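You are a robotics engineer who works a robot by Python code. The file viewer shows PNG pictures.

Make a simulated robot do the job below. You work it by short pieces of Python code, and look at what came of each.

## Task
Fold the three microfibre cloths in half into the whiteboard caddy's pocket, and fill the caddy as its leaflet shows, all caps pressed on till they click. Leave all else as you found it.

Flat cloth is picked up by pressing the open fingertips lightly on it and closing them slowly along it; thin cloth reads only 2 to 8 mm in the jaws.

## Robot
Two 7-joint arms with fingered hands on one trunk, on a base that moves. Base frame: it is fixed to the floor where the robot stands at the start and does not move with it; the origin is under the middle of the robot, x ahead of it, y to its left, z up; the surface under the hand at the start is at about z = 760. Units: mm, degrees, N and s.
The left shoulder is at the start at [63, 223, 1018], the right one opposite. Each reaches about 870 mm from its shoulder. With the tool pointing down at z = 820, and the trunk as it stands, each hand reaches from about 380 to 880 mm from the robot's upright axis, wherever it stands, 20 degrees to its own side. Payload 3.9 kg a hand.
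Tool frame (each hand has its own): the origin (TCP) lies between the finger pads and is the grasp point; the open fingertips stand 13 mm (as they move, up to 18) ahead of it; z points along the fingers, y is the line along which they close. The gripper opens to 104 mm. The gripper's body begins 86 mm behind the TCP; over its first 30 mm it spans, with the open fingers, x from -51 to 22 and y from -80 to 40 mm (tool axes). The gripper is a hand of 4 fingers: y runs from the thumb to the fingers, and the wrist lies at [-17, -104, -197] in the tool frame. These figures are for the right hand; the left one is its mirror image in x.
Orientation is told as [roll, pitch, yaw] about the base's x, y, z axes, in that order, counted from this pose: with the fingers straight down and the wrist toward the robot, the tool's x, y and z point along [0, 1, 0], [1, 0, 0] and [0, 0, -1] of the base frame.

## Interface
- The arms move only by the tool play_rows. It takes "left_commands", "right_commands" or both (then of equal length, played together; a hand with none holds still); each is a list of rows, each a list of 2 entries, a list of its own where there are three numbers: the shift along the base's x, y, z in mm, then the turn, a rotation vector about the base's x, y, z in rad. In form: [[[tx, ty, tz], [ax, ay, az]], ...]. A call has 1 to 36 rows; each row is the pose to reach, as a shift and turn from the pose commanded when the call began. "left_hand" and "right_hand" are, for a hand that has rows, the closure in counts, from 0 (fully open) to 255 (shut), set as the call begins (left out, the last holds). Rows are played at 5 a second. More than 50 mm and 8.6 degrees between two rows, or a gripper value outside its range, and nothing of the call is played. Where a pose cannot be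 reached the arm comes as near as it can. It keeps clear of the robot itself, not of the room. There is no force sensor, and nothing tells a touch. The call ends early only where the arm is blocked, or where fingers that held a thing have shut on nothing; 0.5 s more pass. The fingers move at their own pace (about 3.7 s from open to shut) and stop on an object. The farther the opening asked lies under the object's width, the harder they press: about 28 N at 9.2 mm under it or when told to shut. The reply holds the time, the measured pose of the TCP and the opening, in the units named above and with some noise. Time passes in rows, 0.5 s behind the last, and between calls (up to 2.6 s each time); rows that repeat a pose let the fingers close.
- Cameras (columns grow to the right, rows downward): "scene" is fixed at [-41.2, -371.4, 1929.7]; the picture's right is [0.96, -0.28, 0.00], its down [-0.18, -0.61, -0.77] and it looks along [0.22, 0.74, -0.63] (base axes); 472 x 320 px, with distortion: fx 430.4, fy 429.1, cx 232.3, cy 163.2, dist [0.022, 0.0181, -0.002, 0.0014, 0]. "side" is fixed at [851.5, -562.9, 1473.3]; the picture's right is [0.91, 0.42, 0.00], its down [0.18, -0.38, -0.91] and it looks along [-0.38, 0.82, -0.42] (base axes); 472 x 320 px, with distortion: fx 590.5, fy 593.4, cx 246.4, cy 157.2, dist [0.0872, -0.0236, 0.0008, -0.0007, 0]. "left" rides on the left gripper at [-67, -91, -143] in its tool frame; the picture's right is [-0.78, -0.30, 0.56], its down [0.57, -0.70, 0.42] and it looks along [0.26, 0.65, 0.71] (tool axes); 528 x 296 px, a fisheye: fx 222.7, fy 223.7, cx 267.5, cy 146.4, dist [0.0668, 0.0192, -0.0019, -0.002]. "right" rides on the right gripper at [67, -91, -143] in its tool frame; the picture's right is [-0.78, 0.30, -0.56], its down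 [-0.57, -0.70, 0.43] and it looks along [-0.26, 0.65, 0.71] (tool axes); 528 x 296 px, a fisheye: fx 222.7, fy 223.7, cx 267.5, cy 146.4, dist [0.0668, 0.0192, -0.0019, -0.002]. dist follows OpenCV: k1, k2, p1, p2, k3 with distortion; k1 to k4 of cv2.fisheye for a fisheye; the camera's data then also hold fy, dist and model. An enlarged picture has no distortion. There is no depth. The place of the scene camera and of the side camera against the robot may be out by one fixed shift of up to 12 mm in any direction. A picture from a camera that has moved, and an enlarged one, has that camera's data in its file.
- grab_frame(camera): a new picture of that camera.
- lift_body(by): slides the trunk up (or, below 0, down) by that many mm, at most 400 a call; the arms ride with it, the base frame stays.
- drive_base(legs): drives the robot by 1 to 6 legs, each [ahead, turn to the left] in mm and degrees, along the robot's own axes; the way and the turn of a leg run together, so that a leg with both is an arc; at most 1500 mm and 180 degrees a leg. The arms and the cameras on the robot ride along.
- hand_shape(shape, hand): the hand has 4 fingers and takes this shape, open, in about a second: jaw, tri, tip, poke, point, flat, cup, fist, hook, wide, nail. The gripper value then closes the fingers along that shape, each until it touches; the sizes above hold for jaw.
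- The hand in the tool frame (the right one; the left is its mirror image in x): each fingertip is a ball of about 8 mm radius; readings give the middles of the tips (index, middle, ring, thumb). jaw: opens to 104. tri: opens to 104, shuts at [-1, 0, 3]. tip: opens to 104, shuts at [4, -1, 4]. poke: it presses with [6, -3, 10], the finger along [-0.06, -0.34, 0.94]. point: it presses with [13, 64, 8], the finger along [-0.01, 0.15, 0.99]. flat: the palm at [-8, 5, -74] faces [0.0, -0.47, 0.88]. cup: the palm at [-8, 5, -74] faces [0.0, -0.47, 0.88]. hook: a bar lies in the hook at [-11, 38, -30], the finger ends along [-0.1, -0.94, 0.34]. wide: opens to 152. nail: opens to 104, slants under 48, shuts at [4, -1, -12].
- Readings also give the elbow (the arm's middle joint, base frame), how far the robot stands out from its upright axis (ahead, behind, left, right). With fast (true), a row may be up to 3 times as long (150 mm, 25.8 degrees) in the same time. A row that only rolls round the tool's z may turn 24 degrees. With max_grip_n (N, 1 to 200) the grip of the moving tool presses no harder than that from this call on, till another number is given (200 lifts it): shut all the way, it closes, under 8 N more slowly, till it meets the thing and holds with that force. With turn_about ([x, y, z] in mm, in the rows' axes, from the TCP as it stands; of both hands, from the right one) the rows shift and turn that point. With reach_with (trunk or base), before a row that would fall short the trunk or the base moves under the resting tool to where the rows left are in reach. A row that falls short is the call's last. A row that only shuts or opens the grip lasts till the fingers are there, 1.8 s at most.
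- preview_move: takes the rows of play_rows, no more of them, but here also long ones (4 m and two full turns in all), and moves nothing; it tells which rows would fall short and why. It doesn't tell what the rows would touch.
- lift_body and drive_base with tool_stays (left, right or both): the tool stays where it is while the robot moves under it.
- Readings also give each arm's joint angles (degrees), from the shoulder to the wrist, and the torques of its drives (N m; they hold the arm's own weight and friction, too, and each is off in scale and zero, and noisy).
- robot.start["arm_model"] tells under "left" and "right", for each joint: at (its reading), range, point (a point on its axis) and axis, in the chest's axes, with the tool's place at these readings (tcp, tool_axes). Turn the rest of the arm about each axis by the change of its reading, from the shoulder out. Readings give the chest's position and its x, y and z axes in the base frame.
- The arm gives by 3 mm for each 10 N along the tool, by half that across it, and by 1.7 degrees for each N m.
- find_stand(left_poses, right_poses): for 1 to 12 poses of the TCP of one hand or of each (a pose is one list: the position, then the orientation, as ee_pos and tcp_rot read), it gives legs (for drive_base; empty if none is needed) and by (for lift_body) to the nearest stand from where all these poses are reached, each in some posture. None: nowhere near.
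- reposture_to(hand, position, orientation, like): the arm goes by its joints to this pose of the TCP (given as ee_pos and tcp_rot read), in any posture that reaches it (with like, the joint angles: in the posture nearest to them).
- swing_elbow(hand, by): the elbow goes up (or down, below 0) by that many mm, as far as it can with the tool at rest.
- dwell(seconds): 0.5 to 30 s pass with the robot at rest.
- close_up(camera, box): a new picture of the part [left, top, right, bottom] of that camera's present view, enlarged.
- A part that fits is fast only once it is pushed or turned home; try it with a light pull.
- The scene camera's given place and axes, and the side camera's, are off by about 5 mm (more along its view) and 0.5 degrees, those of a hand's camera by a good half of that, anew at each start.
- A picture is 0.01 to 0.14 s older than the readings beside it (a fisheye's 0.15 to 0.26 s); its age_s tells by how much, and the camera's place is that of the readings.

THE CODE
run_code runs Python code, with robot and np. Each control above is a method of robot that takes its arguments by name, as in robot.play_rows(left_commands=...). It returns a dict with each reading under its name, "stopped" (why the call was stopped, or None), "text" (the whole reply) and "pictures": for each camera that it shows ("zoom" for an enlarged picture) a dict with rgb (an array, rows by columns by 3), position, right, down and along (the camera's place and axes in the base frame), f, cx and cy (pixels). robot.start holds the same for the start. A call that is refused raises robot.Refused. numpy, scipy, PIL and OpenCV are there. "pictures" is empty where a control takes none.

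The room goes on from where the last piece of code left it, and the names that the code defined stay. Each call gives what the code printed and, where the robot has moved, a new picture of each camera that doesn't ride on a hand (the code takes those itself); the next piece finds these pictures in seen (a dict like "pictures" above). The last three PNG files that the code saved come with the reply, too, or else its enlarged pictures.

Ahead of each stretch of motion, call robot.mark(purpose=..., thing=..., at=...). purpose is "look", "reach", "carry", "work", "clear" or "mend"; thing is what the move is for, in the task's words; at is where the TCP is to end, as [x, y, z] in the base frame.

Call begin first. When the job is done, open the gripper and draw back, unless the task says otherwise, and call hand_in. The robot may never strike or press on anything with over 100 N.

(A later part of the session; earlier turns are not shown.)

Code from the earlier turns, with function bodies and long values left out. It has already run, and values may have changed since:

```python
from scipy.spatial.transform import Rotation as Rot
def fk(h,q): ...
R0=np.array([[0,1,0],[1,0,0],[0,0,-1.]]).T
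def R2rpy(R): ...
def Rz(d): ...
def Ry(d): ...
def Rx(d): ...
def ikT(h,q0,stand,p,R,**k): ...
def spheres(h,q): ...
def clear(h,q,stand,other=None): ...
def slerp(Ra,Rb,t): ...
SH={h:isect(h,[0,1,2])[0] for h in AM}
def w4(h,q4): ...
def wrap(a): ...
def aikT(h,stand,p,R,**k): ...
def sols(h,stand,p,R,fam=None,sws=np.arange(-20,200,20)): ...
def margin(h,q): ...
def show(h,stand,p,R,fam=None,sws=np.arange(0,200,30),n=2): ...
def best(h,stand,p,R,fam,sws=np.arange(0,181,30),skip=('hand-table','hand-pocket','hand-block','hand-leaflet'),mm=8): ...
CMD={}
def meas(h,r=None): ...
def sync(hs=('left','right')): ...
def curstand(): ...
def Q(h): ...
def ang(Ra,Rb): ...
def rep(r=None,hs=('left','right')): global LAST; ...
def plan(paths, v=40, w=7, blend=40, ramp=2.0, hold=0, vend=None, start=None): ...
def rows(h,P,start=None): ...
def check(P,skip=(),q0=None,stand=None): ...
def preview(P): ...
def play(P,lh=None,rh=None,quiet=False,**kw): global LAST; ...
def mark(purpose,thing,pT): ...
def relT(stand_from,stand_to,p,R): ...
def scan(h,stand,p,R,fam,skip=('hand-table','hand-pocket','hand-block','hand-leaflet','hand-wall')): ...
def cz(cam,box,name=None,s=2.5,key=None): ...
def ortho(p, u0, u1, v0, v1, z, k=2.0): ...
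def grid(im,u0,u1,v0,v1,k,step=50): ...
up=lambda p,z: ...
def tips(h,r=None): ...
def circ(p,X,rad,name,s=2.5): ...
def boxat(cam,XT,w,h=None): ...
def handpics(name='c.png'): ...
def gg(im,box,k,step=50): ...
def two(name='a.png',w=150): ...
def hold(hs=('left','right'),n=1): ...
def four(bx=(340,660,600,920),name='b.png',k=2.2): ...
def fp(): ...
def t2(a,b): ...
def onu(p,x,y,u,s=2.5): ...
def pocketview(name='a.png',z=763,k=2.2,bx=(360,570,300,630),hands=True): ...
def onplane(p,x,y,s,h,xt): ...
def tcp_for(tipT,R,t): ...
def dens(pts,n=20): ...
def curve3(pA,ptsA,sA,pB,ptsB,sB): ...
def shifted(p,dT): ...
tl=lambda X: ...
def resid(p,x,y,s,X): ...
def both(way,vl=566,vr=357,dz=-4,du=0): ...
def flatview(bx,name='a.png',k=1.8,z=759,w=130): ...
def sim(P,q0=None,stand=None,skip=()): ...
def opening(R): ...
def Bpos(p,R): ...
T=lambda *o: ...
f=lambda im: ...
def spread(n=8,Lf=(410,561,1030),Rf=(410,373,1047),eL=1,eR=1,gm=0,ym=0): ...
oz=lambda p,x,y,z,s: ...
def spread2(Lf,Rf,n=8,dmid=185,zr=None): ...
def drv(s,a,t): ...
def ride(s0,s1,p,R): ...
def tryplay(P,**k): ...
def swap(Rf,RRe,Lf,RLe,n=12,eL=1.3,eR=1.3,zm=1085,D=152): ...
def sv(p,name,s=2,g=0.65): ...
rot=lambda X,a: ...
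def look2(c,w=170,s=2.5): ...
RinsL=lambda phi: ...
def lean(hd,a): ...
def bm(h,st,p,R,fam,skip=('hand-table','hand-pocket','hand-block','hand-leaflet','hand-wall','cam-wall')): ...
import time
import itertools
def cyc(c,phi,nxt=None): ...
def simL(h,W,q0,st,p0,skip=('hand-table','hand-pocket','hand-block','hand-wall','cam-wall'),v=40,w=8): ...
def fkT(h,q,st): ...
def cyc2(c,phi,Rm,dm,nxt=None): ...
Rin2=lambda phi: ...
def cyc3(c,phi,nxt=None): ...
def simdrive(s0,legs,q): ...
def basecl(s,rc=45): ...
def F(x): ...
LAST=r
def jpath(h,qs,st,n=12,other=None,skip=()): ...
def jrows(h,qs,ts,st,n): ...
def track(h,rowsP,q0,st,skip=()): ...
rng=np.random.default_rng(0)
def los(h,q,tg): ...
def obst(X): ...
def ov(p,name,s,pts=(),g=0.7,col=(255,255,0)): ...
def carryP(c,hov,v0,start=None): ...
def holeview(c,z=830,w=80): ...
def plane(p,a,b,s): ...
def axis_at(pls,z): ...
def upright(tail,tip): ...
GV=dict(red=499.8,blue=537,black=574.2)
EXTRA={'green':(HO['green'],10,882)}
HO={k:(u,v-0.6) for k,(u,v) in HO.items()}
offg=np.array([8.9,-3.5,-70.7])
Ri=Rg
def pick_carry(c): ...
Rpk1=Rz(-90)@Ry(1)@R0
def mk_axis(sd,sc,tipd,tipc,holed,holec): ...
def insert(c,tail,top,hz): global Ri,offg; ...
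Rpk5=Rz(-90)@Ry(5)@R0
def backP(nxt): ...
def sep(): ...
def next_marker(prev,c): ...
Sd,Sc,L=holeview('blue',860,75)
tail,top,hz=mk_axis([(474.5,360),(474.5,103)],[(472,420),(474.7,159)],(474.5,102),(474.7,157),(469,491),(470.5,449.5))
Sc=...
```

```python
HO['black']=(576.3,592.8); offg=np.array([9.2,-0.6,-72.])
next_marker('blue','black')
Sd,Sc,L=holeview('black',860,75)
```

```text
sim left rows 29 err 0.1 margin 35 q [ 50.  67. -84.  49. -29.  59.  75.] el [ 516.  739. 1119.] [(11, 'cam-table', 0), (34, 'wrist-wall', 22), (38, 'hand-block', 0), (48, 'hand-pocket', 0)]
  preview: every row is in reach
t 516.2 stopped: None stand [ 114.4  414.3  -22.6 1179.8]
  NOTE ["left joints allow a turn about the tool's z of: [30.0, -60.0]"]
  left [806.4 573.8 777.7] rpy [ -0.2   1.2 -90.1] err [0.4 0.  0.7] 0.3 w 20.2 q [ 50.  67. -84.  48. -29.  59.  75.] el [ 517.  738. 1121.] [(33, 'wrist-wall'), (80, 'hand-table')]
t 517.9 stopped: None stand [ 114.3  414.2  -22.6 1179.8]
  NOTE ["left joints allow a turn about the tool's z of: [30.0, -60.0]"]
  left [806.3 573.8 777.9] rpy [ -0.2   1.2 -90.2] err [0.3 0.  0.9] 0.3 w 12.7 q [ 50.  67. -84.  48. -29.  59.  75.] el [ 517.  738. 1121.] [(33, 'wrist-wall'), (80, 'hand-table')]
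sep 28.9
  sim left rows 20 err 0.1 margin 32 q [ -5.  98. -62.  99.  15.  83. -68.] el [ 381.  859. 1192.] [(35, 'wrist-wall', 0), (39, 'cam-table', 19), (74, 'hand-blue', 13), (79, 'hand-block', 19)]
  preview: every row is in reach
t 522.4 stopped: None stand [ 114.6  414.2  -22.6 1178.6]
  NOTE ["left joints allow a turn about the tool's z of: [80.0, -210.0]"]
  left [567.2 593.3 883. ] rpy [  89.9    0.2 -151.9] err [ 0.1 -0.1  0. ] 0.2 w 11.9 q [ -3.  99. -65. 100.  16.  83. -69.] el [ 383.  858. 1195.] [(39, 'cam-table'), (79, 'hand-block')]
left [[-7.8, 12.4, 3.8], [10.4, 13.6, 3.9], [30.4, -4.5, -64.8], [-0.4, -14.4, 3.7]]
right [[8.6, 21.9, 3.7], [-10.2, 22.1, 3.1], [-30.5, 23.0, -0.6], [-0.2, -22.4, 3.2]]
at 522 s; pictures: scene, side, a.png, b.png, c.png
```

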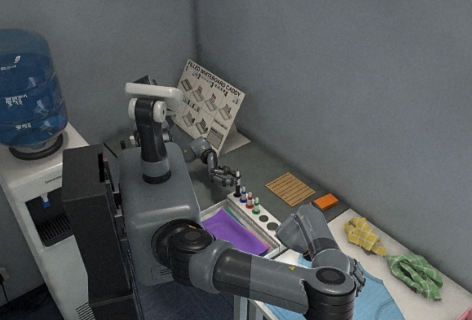

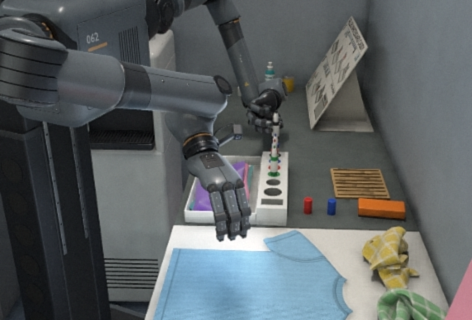

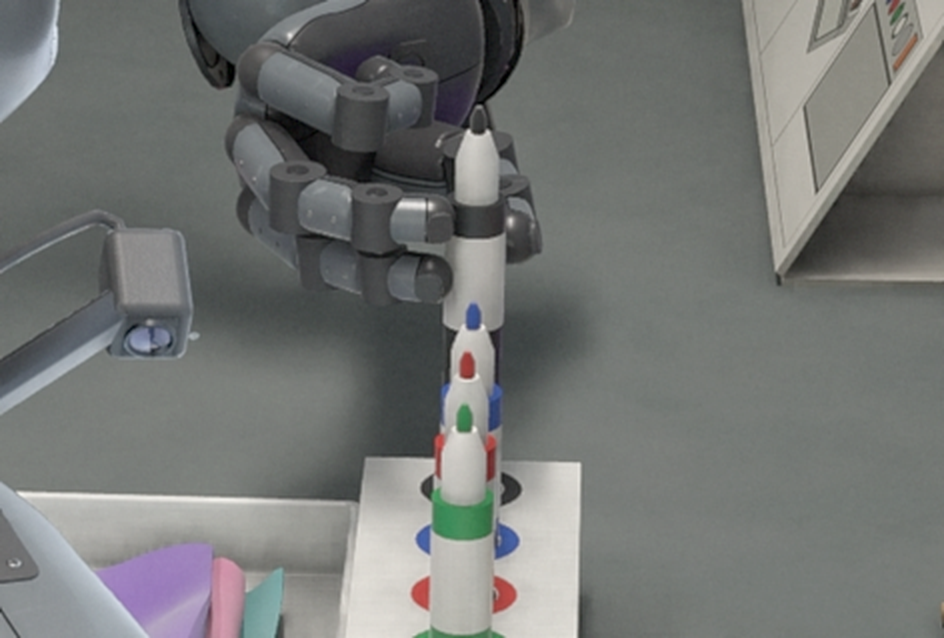

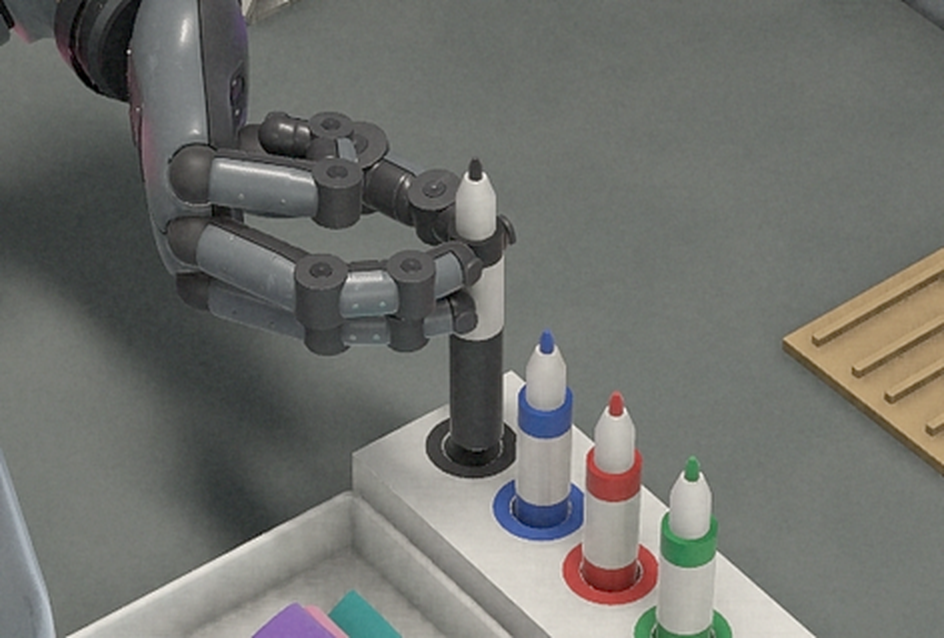

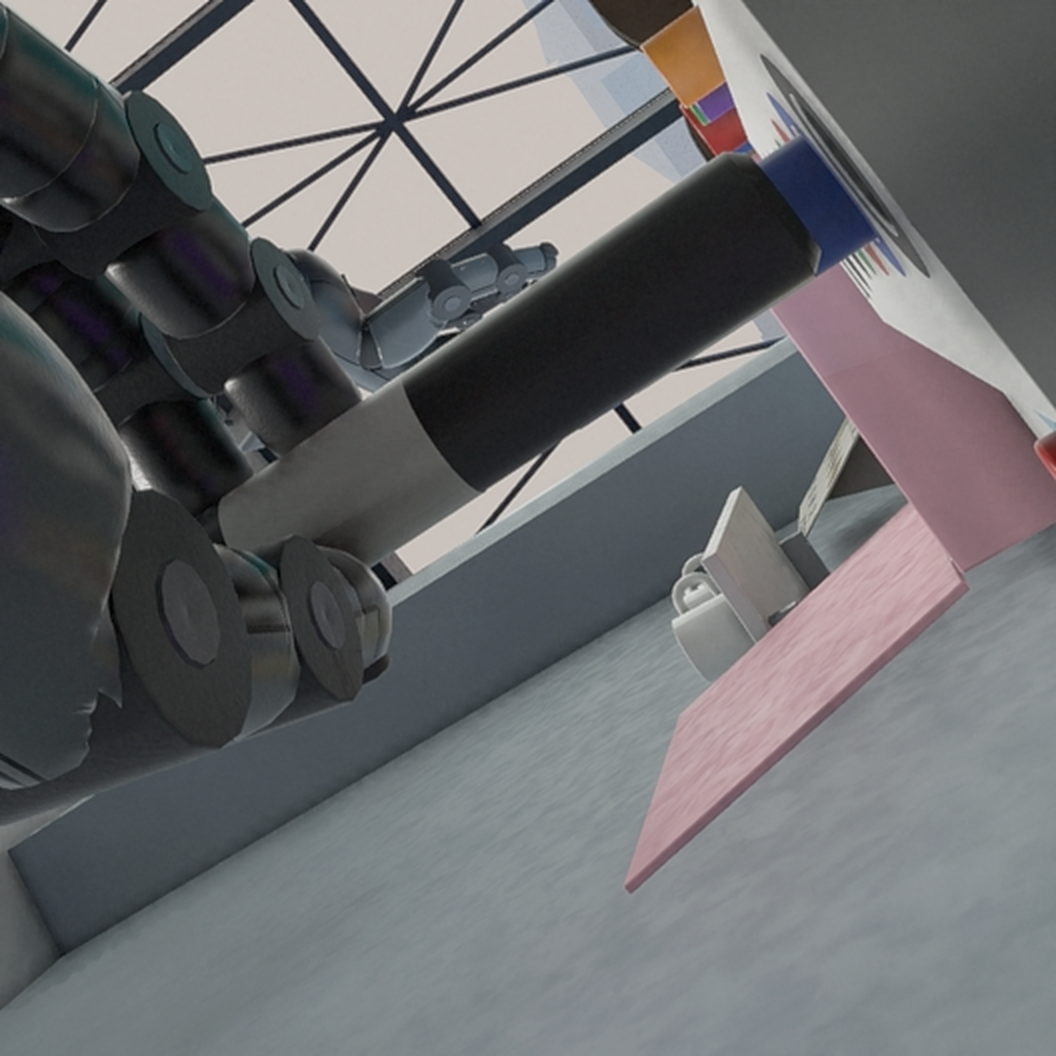

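```python
tail,top,hz=mk_axis([(474,360),(478.3,105)],[(475.5,420),(475.7,159)],(478.3,104),(475.7,157),(471,488),(473,447.5))
if np.linalg.norm(tail[:2]-hz)<5 and np.linalg.norm(hz-HO['black'])<3:
    insert('black',tail,top,hz+[-.5,0])
    Sc=cz('scene',boxat('scene',[575,570,835],56,56)); ov(Sc,'a.png',2)
```

```text
tail [576.8 591.2 811.3] top [576.6 592.7 930.6] tip (array([576.4, 592.2, 930.6]), [0.4, 0.4]) hole (array([576.4, 591.8, 802.8]), [0.3, 0.3]) [576.5 592.1]
off [  9.6  -1.3 -71.7]
  sim left rows 7 err 0.1 margin 32 q [ -2.  93. -66.  95.  13.  82. -69.] el [ 384.  858. 1168.] [(13, 'cam-table', 6), (58, 'hand-block', 6), (65, 'hand-pocket', 6), (87, 'hand-blue', 0)]
t 524.2 stopped: None stand [ 114.6  414.2  -22.6 1178.6]
  NOTE ["left joints allow a turn about the tool's z of: [80.0, -270.0]"]
  left [566.8 593.8 854.9] rpy [  89.3    0.5 -151.9] err [0.4 0.4 0.2] 0.2 w 11.9 q [ -2.  94. -65.  96.  13.  82. -69.] el [ 384.  859. 1169.] [(14, 'cam-table'), (58, 'hand-block')]
left [[-7.8, 12.4, 3.8], [10.4, 13.6, 3.9], [30.4, -4.5, -64.8], [0.9, -15.7, 2.9]]
right [[8.6, 21.9, 3.7], [-10.2, 22.1, 3.1], [-30.5, 23.0, -0.6], [-0.2, -22.4, 3.2]]
at 524 s; pictures: scene, side, a.png
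```

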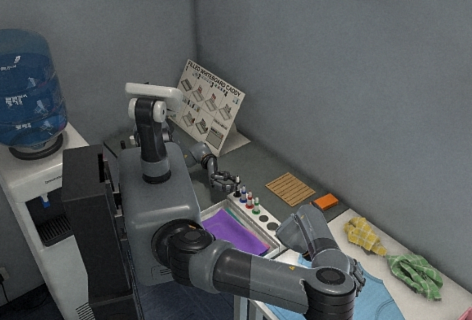

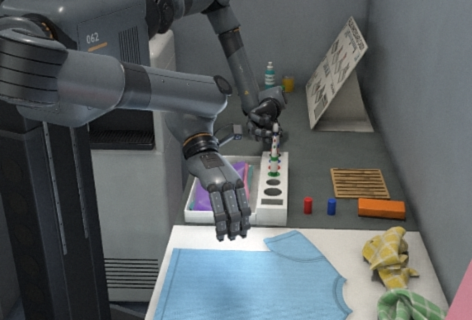

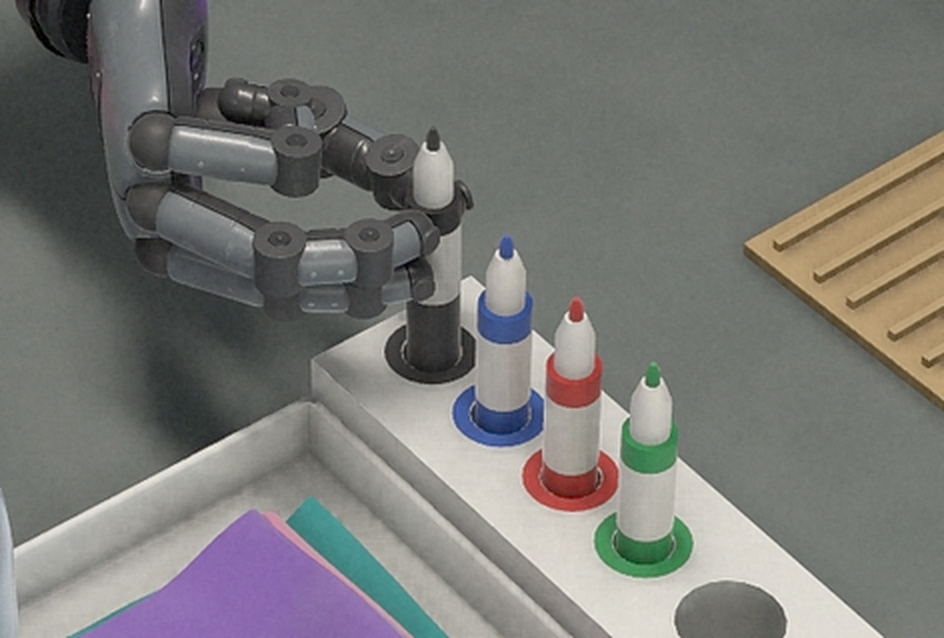

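```python
CP=dict(red=(655.4,376.1),blue=(710.4,372.8),black=(398,1187.5),green=(599.2,1193.2))
Sd=cz('side',boxat('side',[683,374,778],60)); ov(Sd,'a.png',2,[(*CP[c],z) for c in('red','blue') for z in(757,792.7)])
Sc=cz('scene',boxat('scene',[683,374,778],60)); ov(Sc,'b.png',2,[(*CP[c],z) for c in('red','blue') for z in(757,792.7)])
EXTRA={k:(HO[k],10,890) for k in HO}
st=curstand()
def capcyc(c,ps,ps2):
    a=np.array([*CP[c],788.]); b=np.array([*HO[c],883.]); Ra=Rz(ps)@R0; Rb=Rz(ps2)@R0
    return [(a+[0,0,45],Ra),(a,Ra),(a+[-5,5,70],Ra),(b+[25,-30,55],Rb),(b+[0,0,40],Rb),(b,Rb),(b+[15,0,45],Rb)]
p,R=CMD['left']
for ps,ps2 in((-80,-50),(-70,-40),(-60,-30),(-70,-20)):
    W=[(p-20*R[:,2]+[0,0,10],R),(p+[15,35,70],slerp(R,Rpk5,.1)),((700,520,915),slerp(R,Rz(ps)@R0,.55))]+capcyc('blue',ps,ps2)+capcyc('red',ps,ps2)
    o=simL('left',W,Q('left'),st,CMD['left'],skip=('hand-table','cam-table','hand-pocket','hand-block')); print(ps,ps2,o[:4],o[4][-1].round(0),o[4].max(0).round(0),o[4].min(0).round(0))
```

```text
-80 -50 (np.float64(70.3), 1, (37, 'hand-red'), 172) [-65. 108.  32. 136.  50. -20.  41.] [107. 128.  32. 136.  50.  84. 165.] [ -65.   69. -134.   85.  -80.  -20.  -69.]
-70 -40 (np.float64(142.6), 0, (31, 'hand-green'), 171) [-15. 144.  -9. 137. 164.   2. -34.] [106. 147.  41. 143. 164.  84. 148.] [ -65.   68. -139.   95.  -60.  -39.  -69.]
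-60 -30 (np.float64(165.0), 0, (38, 'hand-red'), 38) [-44. 100.  17. 144.  42. -42.  62.] [ 29. 127.  25. 144.  57.  84.  97.] [-55.  62. -65.  99.  12. -49. -69.]
-70 -20 (np.float64(119.4), 0, (56, 'hand-black'), 71) [-19. 135. -18. 140.  17. -22. 114.] [106. 145.  27. 144.  38.  84. 155.] [ -63.   68. -140.   94.  -57.  -28.  -69.]
at 524 s; pictures: a.png, b.png
```

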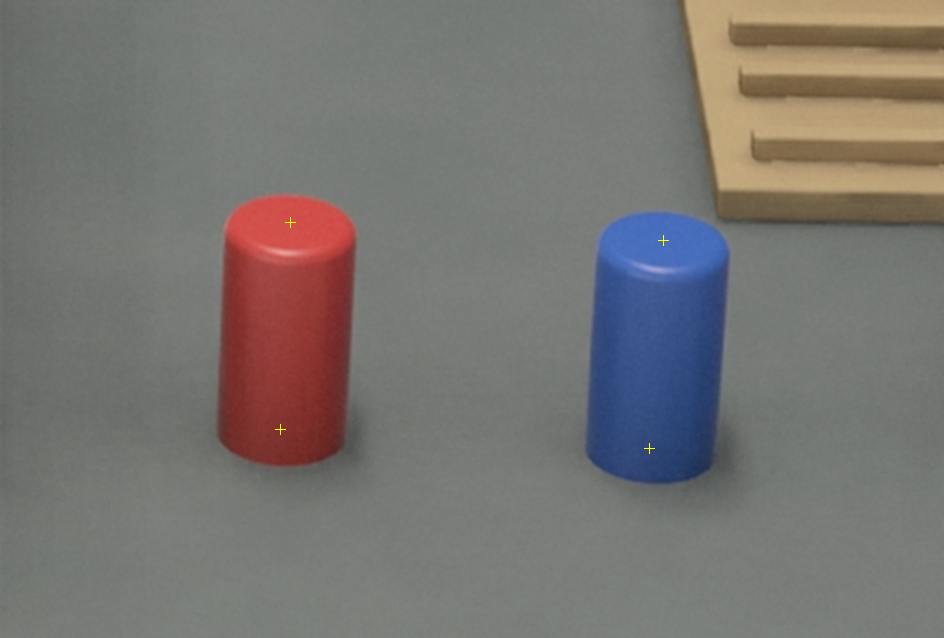

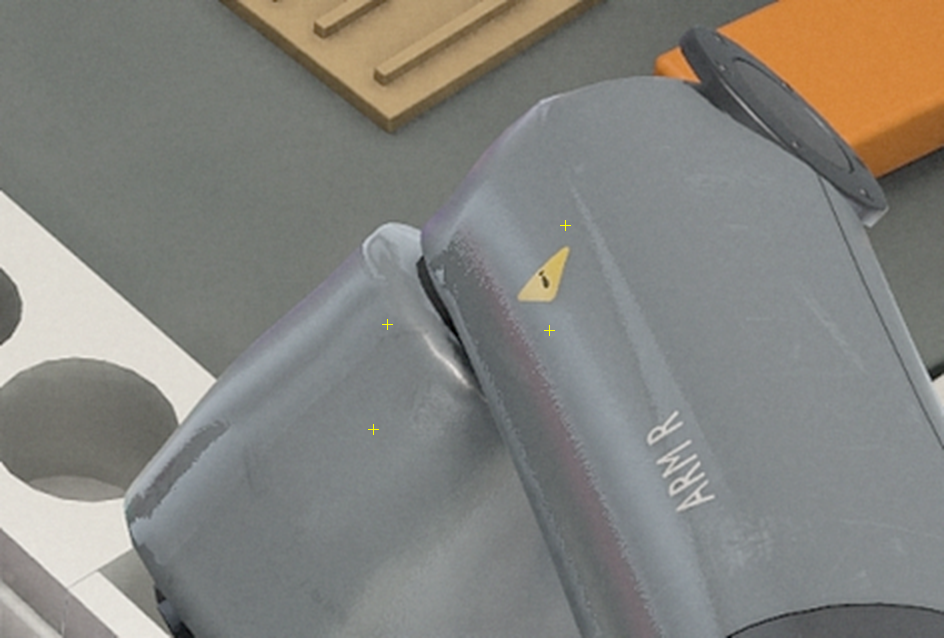

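```python
_sph=spheres if '_sph' not in globals() else _sph
def spheres(h,q):
    X,r,n=_sph(h,q); p,R,_,_=fk(h,q); m=1 if h=='right' else -1
    E=np.array([p+R@np.array(a) for a in((0,0,-10),(-10*m,35,-45),(0,-42,-45))]); return np.vstack([X,E]),np.r_[r,22,28,20],n+['tips','fing','fing']
FAR={'fbottle':((554,1203),18,877),'fjar':((619,1251),22,818)}
def rndR(s): return Rot.from_rotvec(np.radians(rng.normal(0,s,3))).as_matrix()
def leg(h,q0,p0,pre,vias,post,st,N=60,sp=(25,25,15),sr=25,skip=(),v=48,w=8,bl=120,pen=None,top=3,fix=None):
    out=[]
    for k in range(N):
        f=0 if k==0 else 1
        V=[(np.array(p,float)+f*rng.normal(0,1,3)*sp,(rndR(sr) if f else np.eye(3))@R) for p,R in vias]
        W=pre+V+post; b=[12]*len(pre)+[bl]*len(V)+[20]*(len(post)-1)
        P=plan({h:W},v=v,w=w,blend=b if len(W)>1 else 0,start={h:p0})[h]; o=track(h,P,q0,st,skip)
        if o[0]>1: continue
        c=len(P)+max(0,o[3]-11)*1.2+max(0,25-o[1])*1.2+max(0,40-o[2][0])*.6+(pen(o[4]) if pen else 0)
        out.append((c,P,o,V))
    out.sort(key=lambda a:a[0])
    for c,P,o,V in out[:top]: print(round(c),len(P),o[:4],o[4][-1].round(0),[(a[0].round(0).tolist(),R2rpy(a[1]).round(0).tolist()) for a in V])
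    return out
EXTRA={k:(HO[k],10,882) for k in('blue','red','green')}; EXTRA.update(FAR)
p,R=CMD['left']; SK=('cam-table','tips-table','fing-table','hand-table','tips-blue','fing-blue','tips-block','fing-block','fing-pocket','tips-pocket')
for ps in(20,45,70):
    Rb=Rz(ps)@R0; print(ps)
    o1=leg('left',Q('left'),CMD['left'],[(p-20*R[:,2]+[0,0,10],R,14)],[((540,760,925),slerp(R,Rz(-90)@R0,.7)),((470,990,910),Rz(ps/2-30)@R0)],[((398,1185,850),Rb),((398,1187,822),Rb,16)],st,skip=SK)
```

```text
20
53 33 (np.float64(0.0), 17, (22, 'cap-disp'), 9) [ -19.  100. -104.   66.   92.   58.   59.] [([523.0, 756.0, 933.0], [24.0, -28.0, -136.0]), ([435.0, 966.0, 913.0], [12.0, -12.0, -42.0])]
57 29 (np.float64(0.0), 11, (22, 'cap-disp'), 11) [-32. 100. -87.  66.  89.  55.  59.] [([494.0, 708.0, 937.0], [53.0, -20.0, -103.0]), ([484.0, 1006.0, 935.0], [-13.0, -15.0, -34.0])]
57 33 (np.float64(0.0), 14, (22, 'cap-disp'), 8) [-29. 100. -92.  66.  90.  56.  59.] [([554.0, 757.0, 922.0], [7.0, -17.0, -97.0]), ([480.0, 1018.0, 885.0], [2.0, -2.0, -64.0])]
45
43 32 (np.float64(0.0), 16, (57, 'cap-disp'), 9) [-30. 109. -83.  81. 105.  37.  62.] [([575.0, 712.0, 927.0], [52.0, -40.0, -93.0]), ([489.0, 977.0, 902.0], [-19.0, -1.0, -14.0])]
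44 32 (np.float64(0.0), 15, (48, 'cap-disp'), 9) [-24. 109. -90.  81. 105.  37.  62.] [([546.0, 773.0, 930.0], [68.0, -2.0, -136.0]), ([469.0, 1014.0, 902.0], [19.0, -16.0, -23.0])]
46 32 (np.float64(0.1), 13, (57, 'cap-disp'), 9) [-20. 109. -94.  81. 105.  37.  62.] [([547.0, 782.0, 922.0], [17.0, -26.0, -91.0]), ([478.0, 963.0, 927.0], [-0.0, -20.0, -3.0])]
70
45 35 (np.float64(0.0), 17, (42, 'cap-disp'), 8) [-19. 114. -84.  87. 132.  15.  54.] [([516.0, 787.0, 918.0], [55.0, -3.0, -118.0]), ([495.0, 967.0, 915.0], [6.0, -32.0, -21.0])]
48 35 (np.float64(0.1), 14, (54, 'fing-lwall'), 10) [-14. 114. -90.  87. 132.  15.  53.] [([487.0, 757.0, 946.0], [5.0, -40.0, -60.0]), ([491.0, 1014.0, 910.0], [11.0, -26.0, 13.0])]
52 39 (np.float64(0.0), 14, (50, 'cap-disp'), 8) [-14. 114. -89.  87. 132.  15.  53.] [([527.0, 752.0, 921.0], [-40.0, -45.0, -49.0]), ([469.0, 970.0, 893.0], [-2.0, -20.0, -7.0])]
at 524 s; pictures: none, as the robot has not moved
```

```python
SKm=SK+tuple(a+'-'+b for a in('tips','fing') for b in HO)
Rb=Rz(50)@R0
o1=leg('left',Q('left'),CMD['left'],[(p-20*R[:,2]+[0,0,10],R,14)],[((560,730,927),Rz(-93)@Ry(-40)@Rx(52)@R0),((485,980,902),Rz(-14)@Ry(-1)@Rx(-19)@R0)],[((398,1185,850),Rb),((398,1187,822),Rb,16)],st,skip=SK,N=70,sr=14,sp=(15,20,10))
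q1=o1[0][2][4][-1]
for ps2 in(70,85,100):
    Rc_=Rz(ps2)@R0; print(ps2)
    o2=leg('left',q1,(np.array([398,1187,788.]),Rb),[((400,1183,835),Rb,20)],[((500,900,935),Rz((50+ps2)/2)@R0)],[((574,600,945),Rc_),((576,592,921),Rc_,14),((576,592,883),Rc_,8)],st,skip=SKm,N=25,sr=12,top=2)
    if not o2: continue
    q2=o2[0][2][4][-1]; Rg_=Rz(60)@R0
    o3=leg('left',q2,(np.array([576,592,883.]),Rc_),[((576,596,925),Rc_,20)],[((560,900,935),Rz((60+ps2)/2)@R0)],[((597,1190,850),Rg_),((599,1193,788),Rg_,16)],st,skip=SKm+('fing-fbottle','tips-fbottle'),N=15,sr=12,top=1)
    if not o3: continue
    q3=o3[0][2][4][-1]; Rc2=Rz(65)@R0
    o4=leg('left',q3,(np.array([599,1193,788.]),Rg_),[((597,1185,850),Rg_,20)],[((560,850,945),Rz(62)@R0)],[((574,490,950),Rc2),((574,481,921),Rc2,14),((574,481,883),Rc2,8)],st,skip=SKm+('fing-fbottle','tips-fbottle'),N=15,sr=12,top=1)
```

```text
39 34 (np.float64(0.0), 21, (57, 'fing-lwall'), 8) [-25. 110. -87.  83. 109.  33.  62.] [([575.0, 710.0, 933.0], [27.0, -41.0, -94.0]), ([481.0, 997.0, 909.0], [-34.0, 7.0, 4.0])]
39 33 (np.float64(0.0), 20, (48, 'cap-disp'), 9) [-25. 110. -87.  83. 109.  33.  62.] [([555.0, 722.0, 920.0], [39.0, -35.0, -97.0]), ([522.0, 978.0, 884.0], [-34.0, -21.0, -9.0])]
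40 34 (np.float64(0.0), 20, (57, 'fing-lwall'), 8) [-27. 110. -85.  83. 109.  33.  62.] [([567.0, 728.0, 932.0], [48.0, -39.0, -108.0]), ([469.0, 961.0, 905.0], [-30.0, -1.0, -23.0])]
70
85
100
at 524 s; pictures: none, as the robot has not moved
```

```python
for z in(1180,1280):
  s_=st[:3]+(z,)
  for c in('black','green'):
    for ps in(-90,-60,0,30,60,90):
        ss=[(int(sw),q.round(0).astype(int).tolist()) for sw,q in sols('left',s_,(*HO[c],900),Rz(ps)@R0,None,[90,120,150]) if margin('left',q)>7]
        print(z,c,ps,ss)
```

```text
1180 black -90 [(90, [-42, 79, 30, 132, 109, -60, -53]), (90, [-37, 77, 19, 112, -67, 63, 106]), (120, [67, 122, -91, 134, 135, -40, -70]), (120, [61, 121, -102, 121, -32, 40, 80]), (150, [-9, 134, -42, 126, 10, 34, 50])]
1180 black -60 [(90, [-50, 72, 30, 121, -81, 48, 139]), (120, [68, 129, -112, 130, -42, 20, 109]), (150, [72, 129, -116, 129, -45, 22, 112])]
1180 black 0 []
1180 black 30 []
1180 black 60 [(90, [28, 94, -40, 134, -122, 102, -47]), (120, [108, 94, -127, 134, -116, 87, -37])]
1180 black 90 [(120, [105, 86, -126, 122, -97, 91, -17])]
1180 green -90 [(90, [-8, 84, -9, 117, -73, 53, 125]), (120, [-53, 116, 35, 133, 121, -28, -42]), (120, [-58, 118, 25, 118, -31, 28, 98]), (150, [-32, 139, -8, 131, 25, 21, 51])]
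1180 green -60 [(150, [-22, 122, -10, 128, -60, 10, 153])]
1180 green 0 []
1180 green 30 [(90, [56, 81, -65, 136, -130, 99, -59]), (120, [106, 76, -119, 134, -119, 81, -45])]
1180 green 60 [(120, [104, 68, -117, 123, -102, 89, -24])]
1180 green 90 [(120, [100, 65, -115, 112, -86, 93, -7])]
1280 black -90 [(90, [-31, 76, 5, 125, 99, -52, -58]), (90, [-27, 70, 1, 104, -74, 57, 99]), (120, [-6, 106, -29, 124, 132, -29, -74]), (120, [-18, 100, -29, 109, -35, 34, 78])]
1280 black -60 [(90, [-43, 70, 7, 134, 68, -38, -17]), (90, [-40, 72, 7, 113, -84, 36, 132]), (120, [-53, 94, 7, 133, 65, -16, -1]), (120, [-50, 100, -2, 117, -34, 10, 98]), (150, [-37, 59, 12, 113, -94, 48, 132]), (150, [-45, 132, -6, 133, 117, 14, -26])]
1280 black 0 [(90, [-33, 90, 0, 134, -151, 54, -98])]
1280 black 30 [(90, [2, 90, -33, 134, -149, 80, -68]), (120, [77, 93, -114, 134, -146, 72, -49])]
1280 black 60 [(90, [24, 83, -51, 126, -138, 98, -44]), (120, [85, 81, -120, 124, -125, 80, -26])]
1280 black 90 [(90, [34, 77, -58, 115, -122, 105, -21]), (120, [83, 76, -117, 113, -105, 84, -11])]
1280 green -90 [(90, [-2, 82, -28, 130, 84, -40, -34]), (90, [-1, 78, -28, 109, -77, 43, 118]), (120, [75, 95, -113, 132, 97, -15, -34]), (120, [53, 94, -98, 114, -42, 21, 95]), (150, [88, 91, -140, 120, -7, 12, 64])]
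1280 green -60 [(90, [-16, 77, -25, 136, 40, -37, 18]), (90, [74, 95, -114, 121, -114, 10, -164]), (120, [51, 98, -104, 132, -1, -15, 73]), (120, [91, 92, -130, 122, -128, 9, -145])]
1280 green 0 [(90, [34, 83, -62, 135, -153, 73, -82]), (120, [89, 76, -121, 133, -150, 65, -57])]
1280 green 30 [(90, [50, 72, -75, 128, -144, 93, -54]), (120, [91, 63, -120, 125, -130, 78, -34])]
1280 green 60 [(90, [56, 64, -79, 116, -128, 104, -30]), (120, [90, 57, -118, 114, -110, 83, -18])]
1280 green 90 [(90, [57, 60, -78, 104, -112, 107, -9]), (120, [89, 57, -117, 125, 85, -86, -164]), (120, [88, 55, -116, 103, -93, 85, -4])]
at 524 s; pictures: none, as the robot has not moved
```

```python
for ps in(30,50,70):
    print(ps,[(int(sw),q.round(0).astype(int).tolist(),[x for x in clear('left',q,st) if x[1] not in SK][0]) for sw,q in sols('left',st,(398,1187,822),Rz(ps)@R0,None,[60,90,120,150]) if margin('left',q)>7])
qf,_=ikT('left',np.array([17,125,-121,72,-100,-32,-72.]),st,(398,1187,822),Rz(50)@R0); print(qf.round(0))
for t in np.linspace(0,1,9):
    q=Q('left')+t*(qf-Q('left')); p_,R_=fkT('left',q,st); print(round(t,2),q.round(0),p_.round(0),R_[:,2].round(1),R_[:,1].round(1))
```

```text
30 [(60, [-47, 38, 66, 72, 72, -57, -25], (-2, 'fore-disp')), (60, [-45, 40, 72, 49, -98, 58, 129], (-27, 'fore-disp')), (90, [-56, 45, 53, 49, -72, 47, 128], (-18, 'fore-jug'))]
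50 [(60, [-45, 33, 64, 81, 51, -55, 5], (-5, 'fore-disp')), (60, [-46, 35, 72, 61, -115, 52, 160], (-22, 'fore-disp'))]
70 [(60, [-43, 31, 60, 84, 33, -59, 34], (8, 'fore-disp'))]
[  13.  107. -129.   59. -101.  -35.  -80.]
0.0 [ -2.  94. -65.  96.  13.  82. -69.] [567. 593. 855.] [ 0.5 -0.9 -0. ] [-0.9 -0.5 -0. ]
0.12 [ -0.  95. -73.  91.  -1.  67. -70.] [523. 655. 756.] [ 0.4 -0.9 -0.4] [-0.9 -0.3 -0.2]
0.25 [  2.  97. -81.  86. -15.  53. -72.] [482. 755. 686.] [ 0.3 -0.7 -0.7] [-0.9  0.  -0.4]
0.38 [  4.  98. -89.  82. -30.  38. -73.] [453. 873. 654.] [ 0.2 -0.5 -0.9] [-0.8  0.4 -0.4]
0.5 [  6. 100. -97.  77. -44.  23. -75.] [438. 988. 660.] [ 0.2 -0.3 -0.9] [-0.6  0.7 -0.3]
0.62 [   8.  102. -105.   73.  -58.    9.  -76.] [ 434. 1081.  692.] [ 0.2 -0.1 -1. ] [-0.4  0.9 -0.2]
0.75 [   9.  103. -113.   68.  -73.   -6.  -77.] [ 433. 1144.  736.] [ 0.2 -0.  -1. ] [-0.  1. -0.]
0.88 [  11.  105. -121.   64.  -87.  -21.  -79.] [ 425. 1177.  781.] [ 0.1  0.  -1. ] [0.3 0.9 0.1]
1.0 [  13.  107. -129.   59. -101.  -35.  -80.] [ 398. 1187.  822.] [ 0.  0. -1.] [0.6 0.8 0. ]
at 524 s; pictures: none, as the robot has not moved
```

```python
Rv=[fkT('left',Q('left')+t*(qf-Q('left')),st)[1] for t in(.3,.66)]
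def chain(ps0,N1=60):
    Rb=Rz(ps0)@R0
    o1=leg('left',Q('left'),CMD['left'],[(p-20*R[:,2]+[0,0,12],R,14)],[((520,760,905),Rv[0]),((455,1010,890),Rv[1])],[((400,1183,850),Rz(ps0+6)@R0),((398,1187,822),Rb,16)],st,skip=SK,N=N1,sr=12,sp=(20,25,12),pen=lambda qs:100*(qs[-1][4]>0),top=2)
    return o1
for ps0 in(50,75):
    o1=chain(ps0)
    if not o1: continue
    q1=o1[0][2][4][-1]; Rb=Rz(ps0)@R0; Rc_=Rz(85)@R0
    o2=leg('left',q1,(np.array([398,1187,822.]),Rb),[((398,1187,788),Rb),((400,1183,835),Rb,20)],[((510,900,925),Rz((ps0+85)/2)@R0)],[((574,600,945),Rc_),((576,592,921),Rc_,14),((576,592,883),Rc_,8)],st,skip=SKm,N=25,sr=10,top=1)
    if not o2: continue
    q2=o2[0][2][4][-1]; Rg_=Rz(65)@R0
    o3=leg('left',q2,(np.array([576,592,883.]),Rc_),[((576,596,925),Rc_,20)],[((570,900,925),Rz(75)@R0)],[((597,1190,850),Rg_),((599,1193,788),Rg_,16)],st,skip=SKm+('fing-fbottle','tips-fbottle'),N=15,sr=10,top=1)
    if not o3: continue
    q3=o3[0][2][4][-1]; Rc2=Rz(60)@R0
    o4=leg('left',q3,(np.array([599,1193,788.]),Rg_),[((597,1185,850),Rg_,20)],[((570,850,945),Rz(62)@R0)],[((574,490,950),Rc2),((574,481,921),Rc2,14),((574,481,883),Rc2,8)],st,skip=SKm+('fing-fbottle','tips-fbottle'),N=15,sr=10,top=1)
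    globals()['CH%d'%ps0]=(o1,o2,o3,o4)
```

```text
62 30 (np.float64(0.1), 0, (57, 'fing-lwall'), 13) [ -40.  108.  -72.   60. -104.  -32.  -79.] [([558.0, 779.0, 910.0], [33.0, 38.0, -179.0]), ([475.0, 1036.0, 891.0], [-11.0, -5.0, 100.0])]
63 31 (np.float64(0.1), 1, (57, 'fing-lwall'), 14) [ -24.  108.  -89.   60. -103.  -33.  -80.] [([534.0, 785.0, 895.0], [37.0, 38.0, 153.0]), ([467.0, 1007.0, 865.0], [-26.0, 6.0, 117.0])]
78 25 (np.float64(0.1), 2, (57, 'fing-lwall'), 32) [  48.   89.  -63.  124. -112.  107.  -24.] [([512.0, 885.0, 905.0], [22.0, 8.0, 58.0])]
184 21 (np.float64(0.1), 1, (-20, 'hand-fbottle'), 93) [ -21.   88.  -48.   34.  -35.   22. -168.] [([554.0, 915.0, 945.0], [20.0, 14.0, 85.0])]
188 27 (np.float64(0.1), 1, (-12, 'hand-fbottle'), 95) [  74.   71.  -86.  123. -114.  104.  -29.] [([542.0, 882.0, 939.0], [12.0, -1.0, 60.0])]
63 29 (np.float64(0.1), 0, (54, 'fing-lwall'), 14) [ -11.  113.  -90.   70. -134.   -9.  -36.] [([482.0, 783.0, 886.0], [21.0, 18.0, 162.0]), ([436.0, 1023.0, 885.0], [3.0, -27.0, 94.0])]
64 27 (np.float64(0.0), 5, (54, 'fing-lwall'), 22) [ -38.  113.  -66.   69. -128.  -10.  -39.] [([541.0, 734.0, 900.0], [31.0, 13.0, 163.0]), ([459.0, 1038.0, 868.0], [-17.0, 1.0, 105.0])]
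71 25 (np.float64(0.1), 2, (54, 'fing-lwall'), 26) [  39.   87.  -53.  124. -114.  110.  -26.] [([520.0, 893.0, 896.0], [-7.0, -1.0, 92.0])]
157 20 (np.float64(0.6), 0, (-20, 'hand-fbottle'), 70) [ -19.   89.  -52.   34.  -31.   21. -170.] [([595.0, 904.0, 914.0], [6.0, -9.0, 90.0])]
153 27 (np.float64(0.1), 1, (-12, 'hand-fbottle'), 66) [  68.   71.  -79.  124. -117.  107.  -31.] [([554.0, 863.0, 971.0], [6.0, 10.0, 72.0])]
at 524 s; pictures: none, as the robot has not moved
```

```python
Sd=cz('side',boxat('side',[520,1210,800],110)); ov(Sd,'a.png',2.4)
Sc=cz('scene',boxat('scene',[520,1210,800],90)); ov(Sc,'b.png',2.4)
EXTRA={}
def farchain(g=20):
    W=[]
    for a,ya,b,yb,ga in(((398,1187,788),70,(576,592,883),10,0),((599,1193,790),60,(574,481,885),0,-g),((554,1203,850),70,(573,438,853),0,0),((451,1192,785),70,(573,438,885),0,0),((619,1251,812),70,(572,390,816),0,0)):
        a=np.array(a,float); b=np.array(b,float); Ra=Rz(ya)@Rx(-ga)@R0; Rb=Rz(yb)@Rx(-ga)@R0; m=((500,900,950),Rz((ya+yb)/2)@R0)
        W+=[m,(a+[0,-10,60],Ra),(a,Ra),(a+[0,-10,60],Ra),m,(b+[0,0,70],Rb),(b,Rb),(b+[0,0,70],Rb)]
    return W
print((Rz(60)@Rx(20)@R0)[:,2])
SKf=('cam-table','tips-table','fing-table','hand-table','tips-block','fing-block','fing-pocket','tips-pocket','hand-block','hand-lwall','fing-lwall','tips-lwall')
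out=[]; t0=time.time()
for s_ in itertools.product((0,50,100),(480,530,580),(-25,-12,0),(1080,1180)):
    ss=[q for sw,q in sols('left',s_,(500,900,950),Rz(35)@R0,-1,[100]) if margin('left',q)>3]
    if not ss: continue
    o=simL('left',farchain(),ss[0],s_,(np.array([500,900,951.]),Rz(35)@R0),skip=SKf,v=70,w=12)
    if o[0]<1: out.append((min(o[1]*1.5,o[2][0]),s_,o[1:4],o[4].min(0).round(0),o[4].max(0).round(0)))
out.sort(key=lambda a:-a[0])
for o in out[:10]: print(o)
print(time.time()-t0)
```

```text
[-0.3  0.2 -0.9]
(-161, (0, 580, 0, 1180), (6, (-161, 'elbow-jug'), 24), array([  12.,    1.,  -82.,   48.,   27., -105.,   75.]), array([ 79., 115., -38., 138.,  52., -47., 127.]))
(-166, (0, 580, 0, 1080), (4, (-166, 'elbow-jug'), 21), array([  19.,    7.,  -85.,   59.,   37., -109.,   71.]), array([ 91., 126., -22., 140.,  64., -50., 114.]))
5.043896913528442
at 524 s; pictures: a.png, b.png
```

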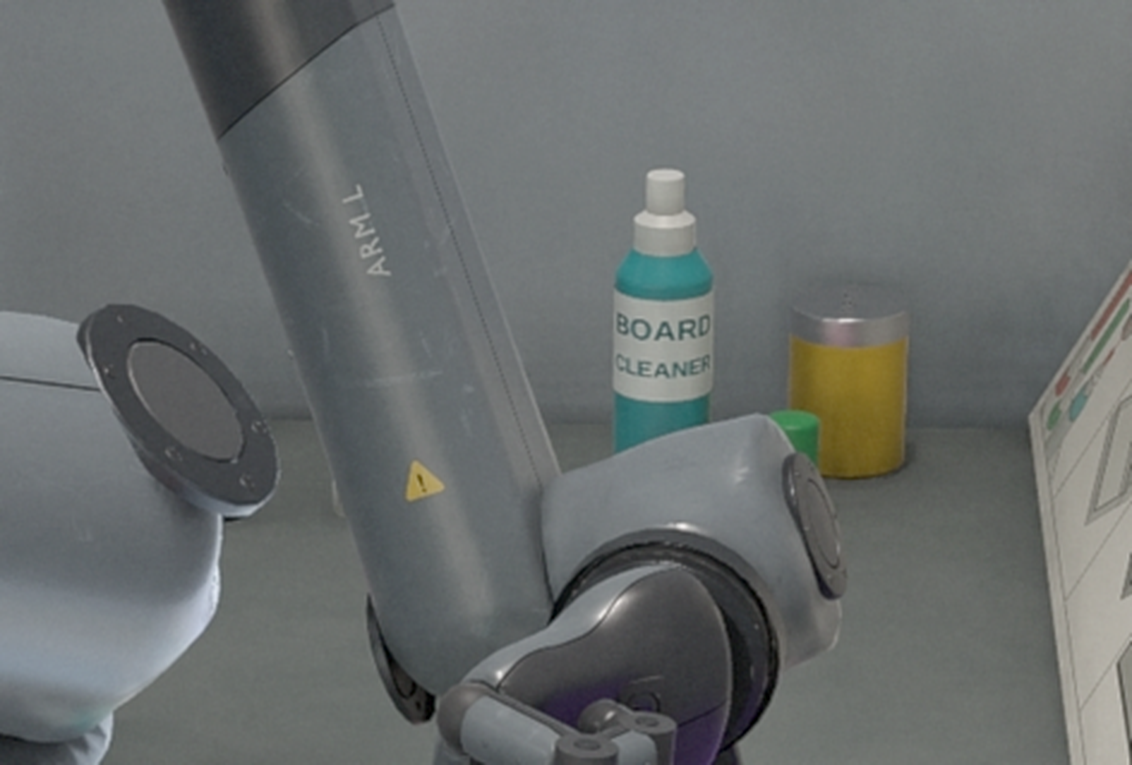

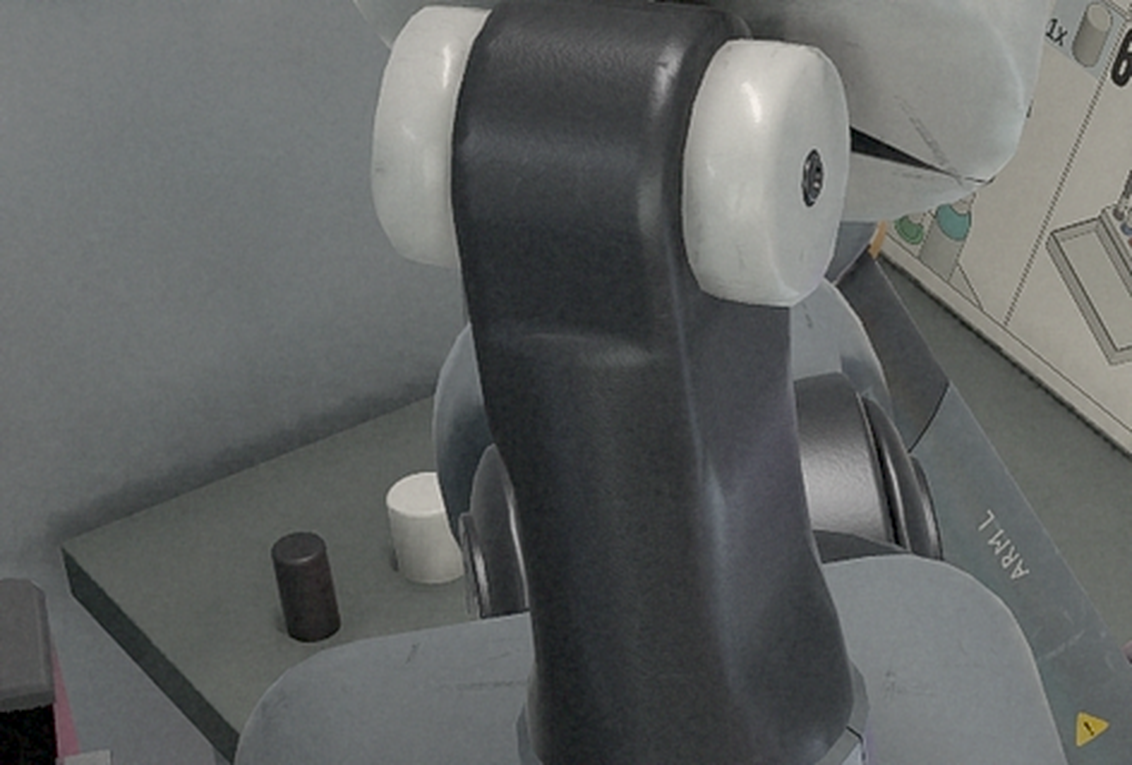

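```python
def farchain(h,ya,yb,m,g=20):
    W=[]; m=np.array(m,float)
    for a,b,ga in(((398,1187,788),(576,592,883),0),((599,1193,790),(574,481,885),g),((554,1203,850),(573,438,853),0),((451,1192,785),(573,438,885),0),((619,1251,812),(572,390,816),0)):
        a=np.array(a,float); b=np.array(b,float); Ra=Rz(ya)@Rx(ga)@R0; Rb=Rz(yb)@Rx(ga)@R0; M=(m,Rz((ya+yb)/2)@R0)
        W+=[M,(a+[0,-10,60],Ra),(a,Ra),(a+[0,-10,60],Ra),M,(b+[0,0,70],Rb),(b,Rb),(b+[0,0,70],Rb)]
    return W
def evalc(h,s_,ya,yb,m,sw):
    R_=Rz((ya+yb)/2)@R0
    ss=[q for _,q in sols(h,s_,np.array(m)+[0,0,1],R_,-1 if h=='left' else 1,[sw]) if margin(h,q)>3]
    if not ss: return None
    o=simL(h,farchain(h,ya,yb,m),ss[0],s_,(np.array(m)+[0,0,1.],R_),skip=SKf,v=80,w=14)
    return o if o[0]<1 else None
outs={'left':[],'right':[]}; t0=time.time()
while time.time()-t0<50:
    h='right' if rng.random()<.5 else 'left'
    if h=='left': s_=(rng.uniform(40,170),rng.uniform(400,560),rng.uniform(-35,5),rng.uniform(1080,1280)); ya,yb=rng.uniform(45,90),rng.uniform(-30,35)
    else: s_=(rng.uniform(-120,60),rng.uniform(560,700),rng.uniform(40,85),rng.uniform(1050,1250)); ya,yb=rng.uniform(40,80),rng.uniform(-30,10)
    if basecl(np.array(s_))<20: continue
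    m=(rng.uniform(560,680),rng.uniform(780,900),rng.uniform(920,960))
    o=evalc(h,s_,ya,yb,m,rng.choice([80,110]))
    if o: outs[h].append((min(o[1]*1.5,o[2][0]),np.round(s_).tolist(),round(ya),round(yb),np.round(m).tolist(),o[1:4],o[4].min(0).round(0),o[4].max(0).round(0)))
for h in outs:
    outs[h].sort(key=lambda a:-a[0]); print(h,len(outs[h]))
    for o in outs[h][:5]: print('  ',o)
```

```text
left 15
   (-10, [104.0, 497.0, -7.0, 1225.0], 71, 30, [676.0, 881.0, 937.0], (1, (-10, 'elbow-jug'), 24), array([  38.,   17., -133.,   62.,   -5., -110.,   91.]), array([ 89., 123., -87., 141.,  77., -20., 171.]))
   (-42, [81.0, 452.0, 1.0, 1097.0], 67, -7, [611.0, 856.0, 928.0], (2, (-42, 'elbow-jug'), 29), array([  79.,   35., -142.,   43.,   47.,  -75.,   56.]), array([ 121.,  135., -106.,  142.,  107.,  -35.,  118.]))
   (-45, [90.0, 457.0, 5.0, 1171.0], 64, 16, [614.0, 796.0, 948.0], (3, (-45, 'elbow-jug'), 30), array([  66.,   15., -144.,   40.,   33.,  -97.,   57.]), array([118., 120., -97., 138.,  98., -22., 140.]))
   (-47, [139.0, 484.0, -18.0, 1254.0], 73, 14, [637.0, 852.0, 947.0], (0, (-47, 'fore-chest'), 58), array([ -62.,  -23.,  -39.,   48.,  -58., -107.,   19.]), array([  8.,  58.,  68., 141.,  24., -42.,  88.]))
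   (-50, [86.0, 475.0, 1.0, 1187.0], 64, -9, [639.0, 846.0, 925.0], (5, (-50, 'elbow-jug'), 24), array([  53.,   27., -122.,   48.,   13.,  -90.,   68.]), array([ 93., 121., -96., 139.,  88., -19., 138.]))
right 0
at 524 s; pictures: none, as the robot has not moved
```

```python
for s_ in[(-50,630,70,1150),(0,660,70,1150),(-30,640,55,1200)]:
    print(s_,round(basecl(np.array(s_))),(Rz(s_[2])@SH['right']+[s_[0],s_[1],s_[3]]).round(0))
    for p_,y in(((398,1187,788),60),((599,1193,790),55),((619,1251,812),55),((620,850,940),25),((576,592,953),0),((576,592,883),0),((572,390,816),-20),((572,390,886),-20)):
        print('   ',p_,[(int(sw),q.round(0).astype(int).tolist(),[x for x in clear('right',q,s_) if x[1] not in SKf][0]) for sw,q in sols('right',s_,p_,Rz(y)@R0,1,[70,110]) if margin('right',q)>0])
```

```text
(-50, 630, 70, 1150) 49 [ 180.  632. 1170.]
    (398, 1187, 788) [(70, [44, 49, -42, 76, -140, 59, -137], (66, 'cam-disp')), (110, [74, 57, -91, 74, -118, 42, -119], (66, 'cam-disp'))]
    (599, 1193, 790) [(70, [62, 50, -73, 30, -90, 36, -172], (65, 'fing-leaflet'))]
    (619, 1251, 812) []
    (620, 850, 940) [(70, [-25, 69, 38, 106, -128, 78, -140], (107, 'fing-leaflet')), (70, [147, 147, -141, 107, -127, 71, -139], (107, 'fing-leaflet')), (110, [94, 126, -109, 108, -109, 51, -125], (107, 'fing-leaflet'))]
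    (576, 592, 953) [(70, [-62, 36, 73, 127, -124, 80, -141], (173, 'elbow-chest'))]
    (576, 592, 883) [(70, [-60, 31, 62, 126, -133, 72, -140], (156, 'elbow-chest'))]
    (572, 390, 816) [(70, [-64, 13, 65, 110, -134, 59, -150], (79, 'elbow-chest'))]
    (572, 390, 886) [(70, [-66, 15, 74, 114, -128, 68, -152], (86, 'elbow-chest'))]
(0, 660, 70, 1150) 17 [ 230.  662. 1170.]
    (398, 1187, 788) [(70, [41, 51, -44, 88, -144, 65, -128], (66, 'cam-disp')), (110, [77, 59, -94, 86, -126, 47, -105], (66, 'cam-disp'))]
    (599, 1193, 790) [(70, [42, 53, -34, 57, -130, 51, -157], (64, 'fing-leaflet')), (110, [65, 62, -83, 56, -101, 35, -147], (64, 'fing-leaflet'))]
    (619, 1251, 812) [(70, [57, 43, -39, 32, -123, 47, -169], (56, 'fing-leaflet')), (110, [68, 48, -82, 30, -87, 37, -166], (56, 'fing-leaflet'))]
    (620, 850, 940) [(70, [-35, 63, 46, 119, -128, 81, -137], (107, 'fing-leaflet')), (70, [125, 147, -128, 120, -123, 68, -132], (107, 'fing-leaflet')), (110, [87, 135, -103, 121, -111, 52, -121], (107, 'fing-leaflet'))]
    (576, 592, 953) [(70, [-66, 22, 76, 136, -121, 79, -146], (118, 'elbow-chest'))]
    (576, 592, 883) [(70, [-66, 18, 64, 134, -131, 70, -146], (99, 'elbow-chest'))]
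    (572, 390, 816) [(70, [-66, 1, 68, 114, -131, 57, -160], (29, 'elbow-chest'))]
    (572, 390, 886) [(70, [-66, 3, 78, 118, -125, 67, -161], (36, 'elbow-chest'))]
(-30, 640, 55, 1200) 24 [ 192.  583. 1220.]
    (398, 1187, 788) [(70, [58, 26, -58, 55, -141, 50, -139], (66, 'cam-disp')), (110, [77, 28, -95, 52, -115, 37, -126], (66, 'cam-disp'))]
    (599, 1193, 790) []
    (619, 1251, 812) []
    (620, 850, 940) [(70, [7, 69, 0, 104, -135, 75, -134], (107, 'fing-leaflet')), (110, [60, 99, -72, 105, -116, 52, -114], (107, 'fing-leaflet'))]
    (576, 592, 953) [(70, [-48, 50, 52, 129, -134, 80, -132], (236, 'elbow-chest')), (110, [71, 145, -99, 131, -118, 46, -106], (241, 'elbow-chest'))]
    (576, 592, 883) [(70, [-48, 47, 41, 126, -143, 71, -130], (224, 'elbow-chest')), (110, [-66, 70, 44, 124, -136, 59, -110], (266, 'fing-wall')), (110, [96, 143, -128, 127, -136, 49, -102], (261, 'elbow-chest'))]
    (572, 390, 816) [(70, [-57, 26, 49, 113, -144, 57, -140], (135, 'elbow-chest')), (110, [-66, 37, 45, 112, -141, 52, -128], (171, 'elbow-chest'))]
    (572, 390, 886) [(70, [-60, 28, 58, 118, -137, 65, -142], (141, 'elbow-chest'))]
at 524 s; pictures: none, as the robot has not moved
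```

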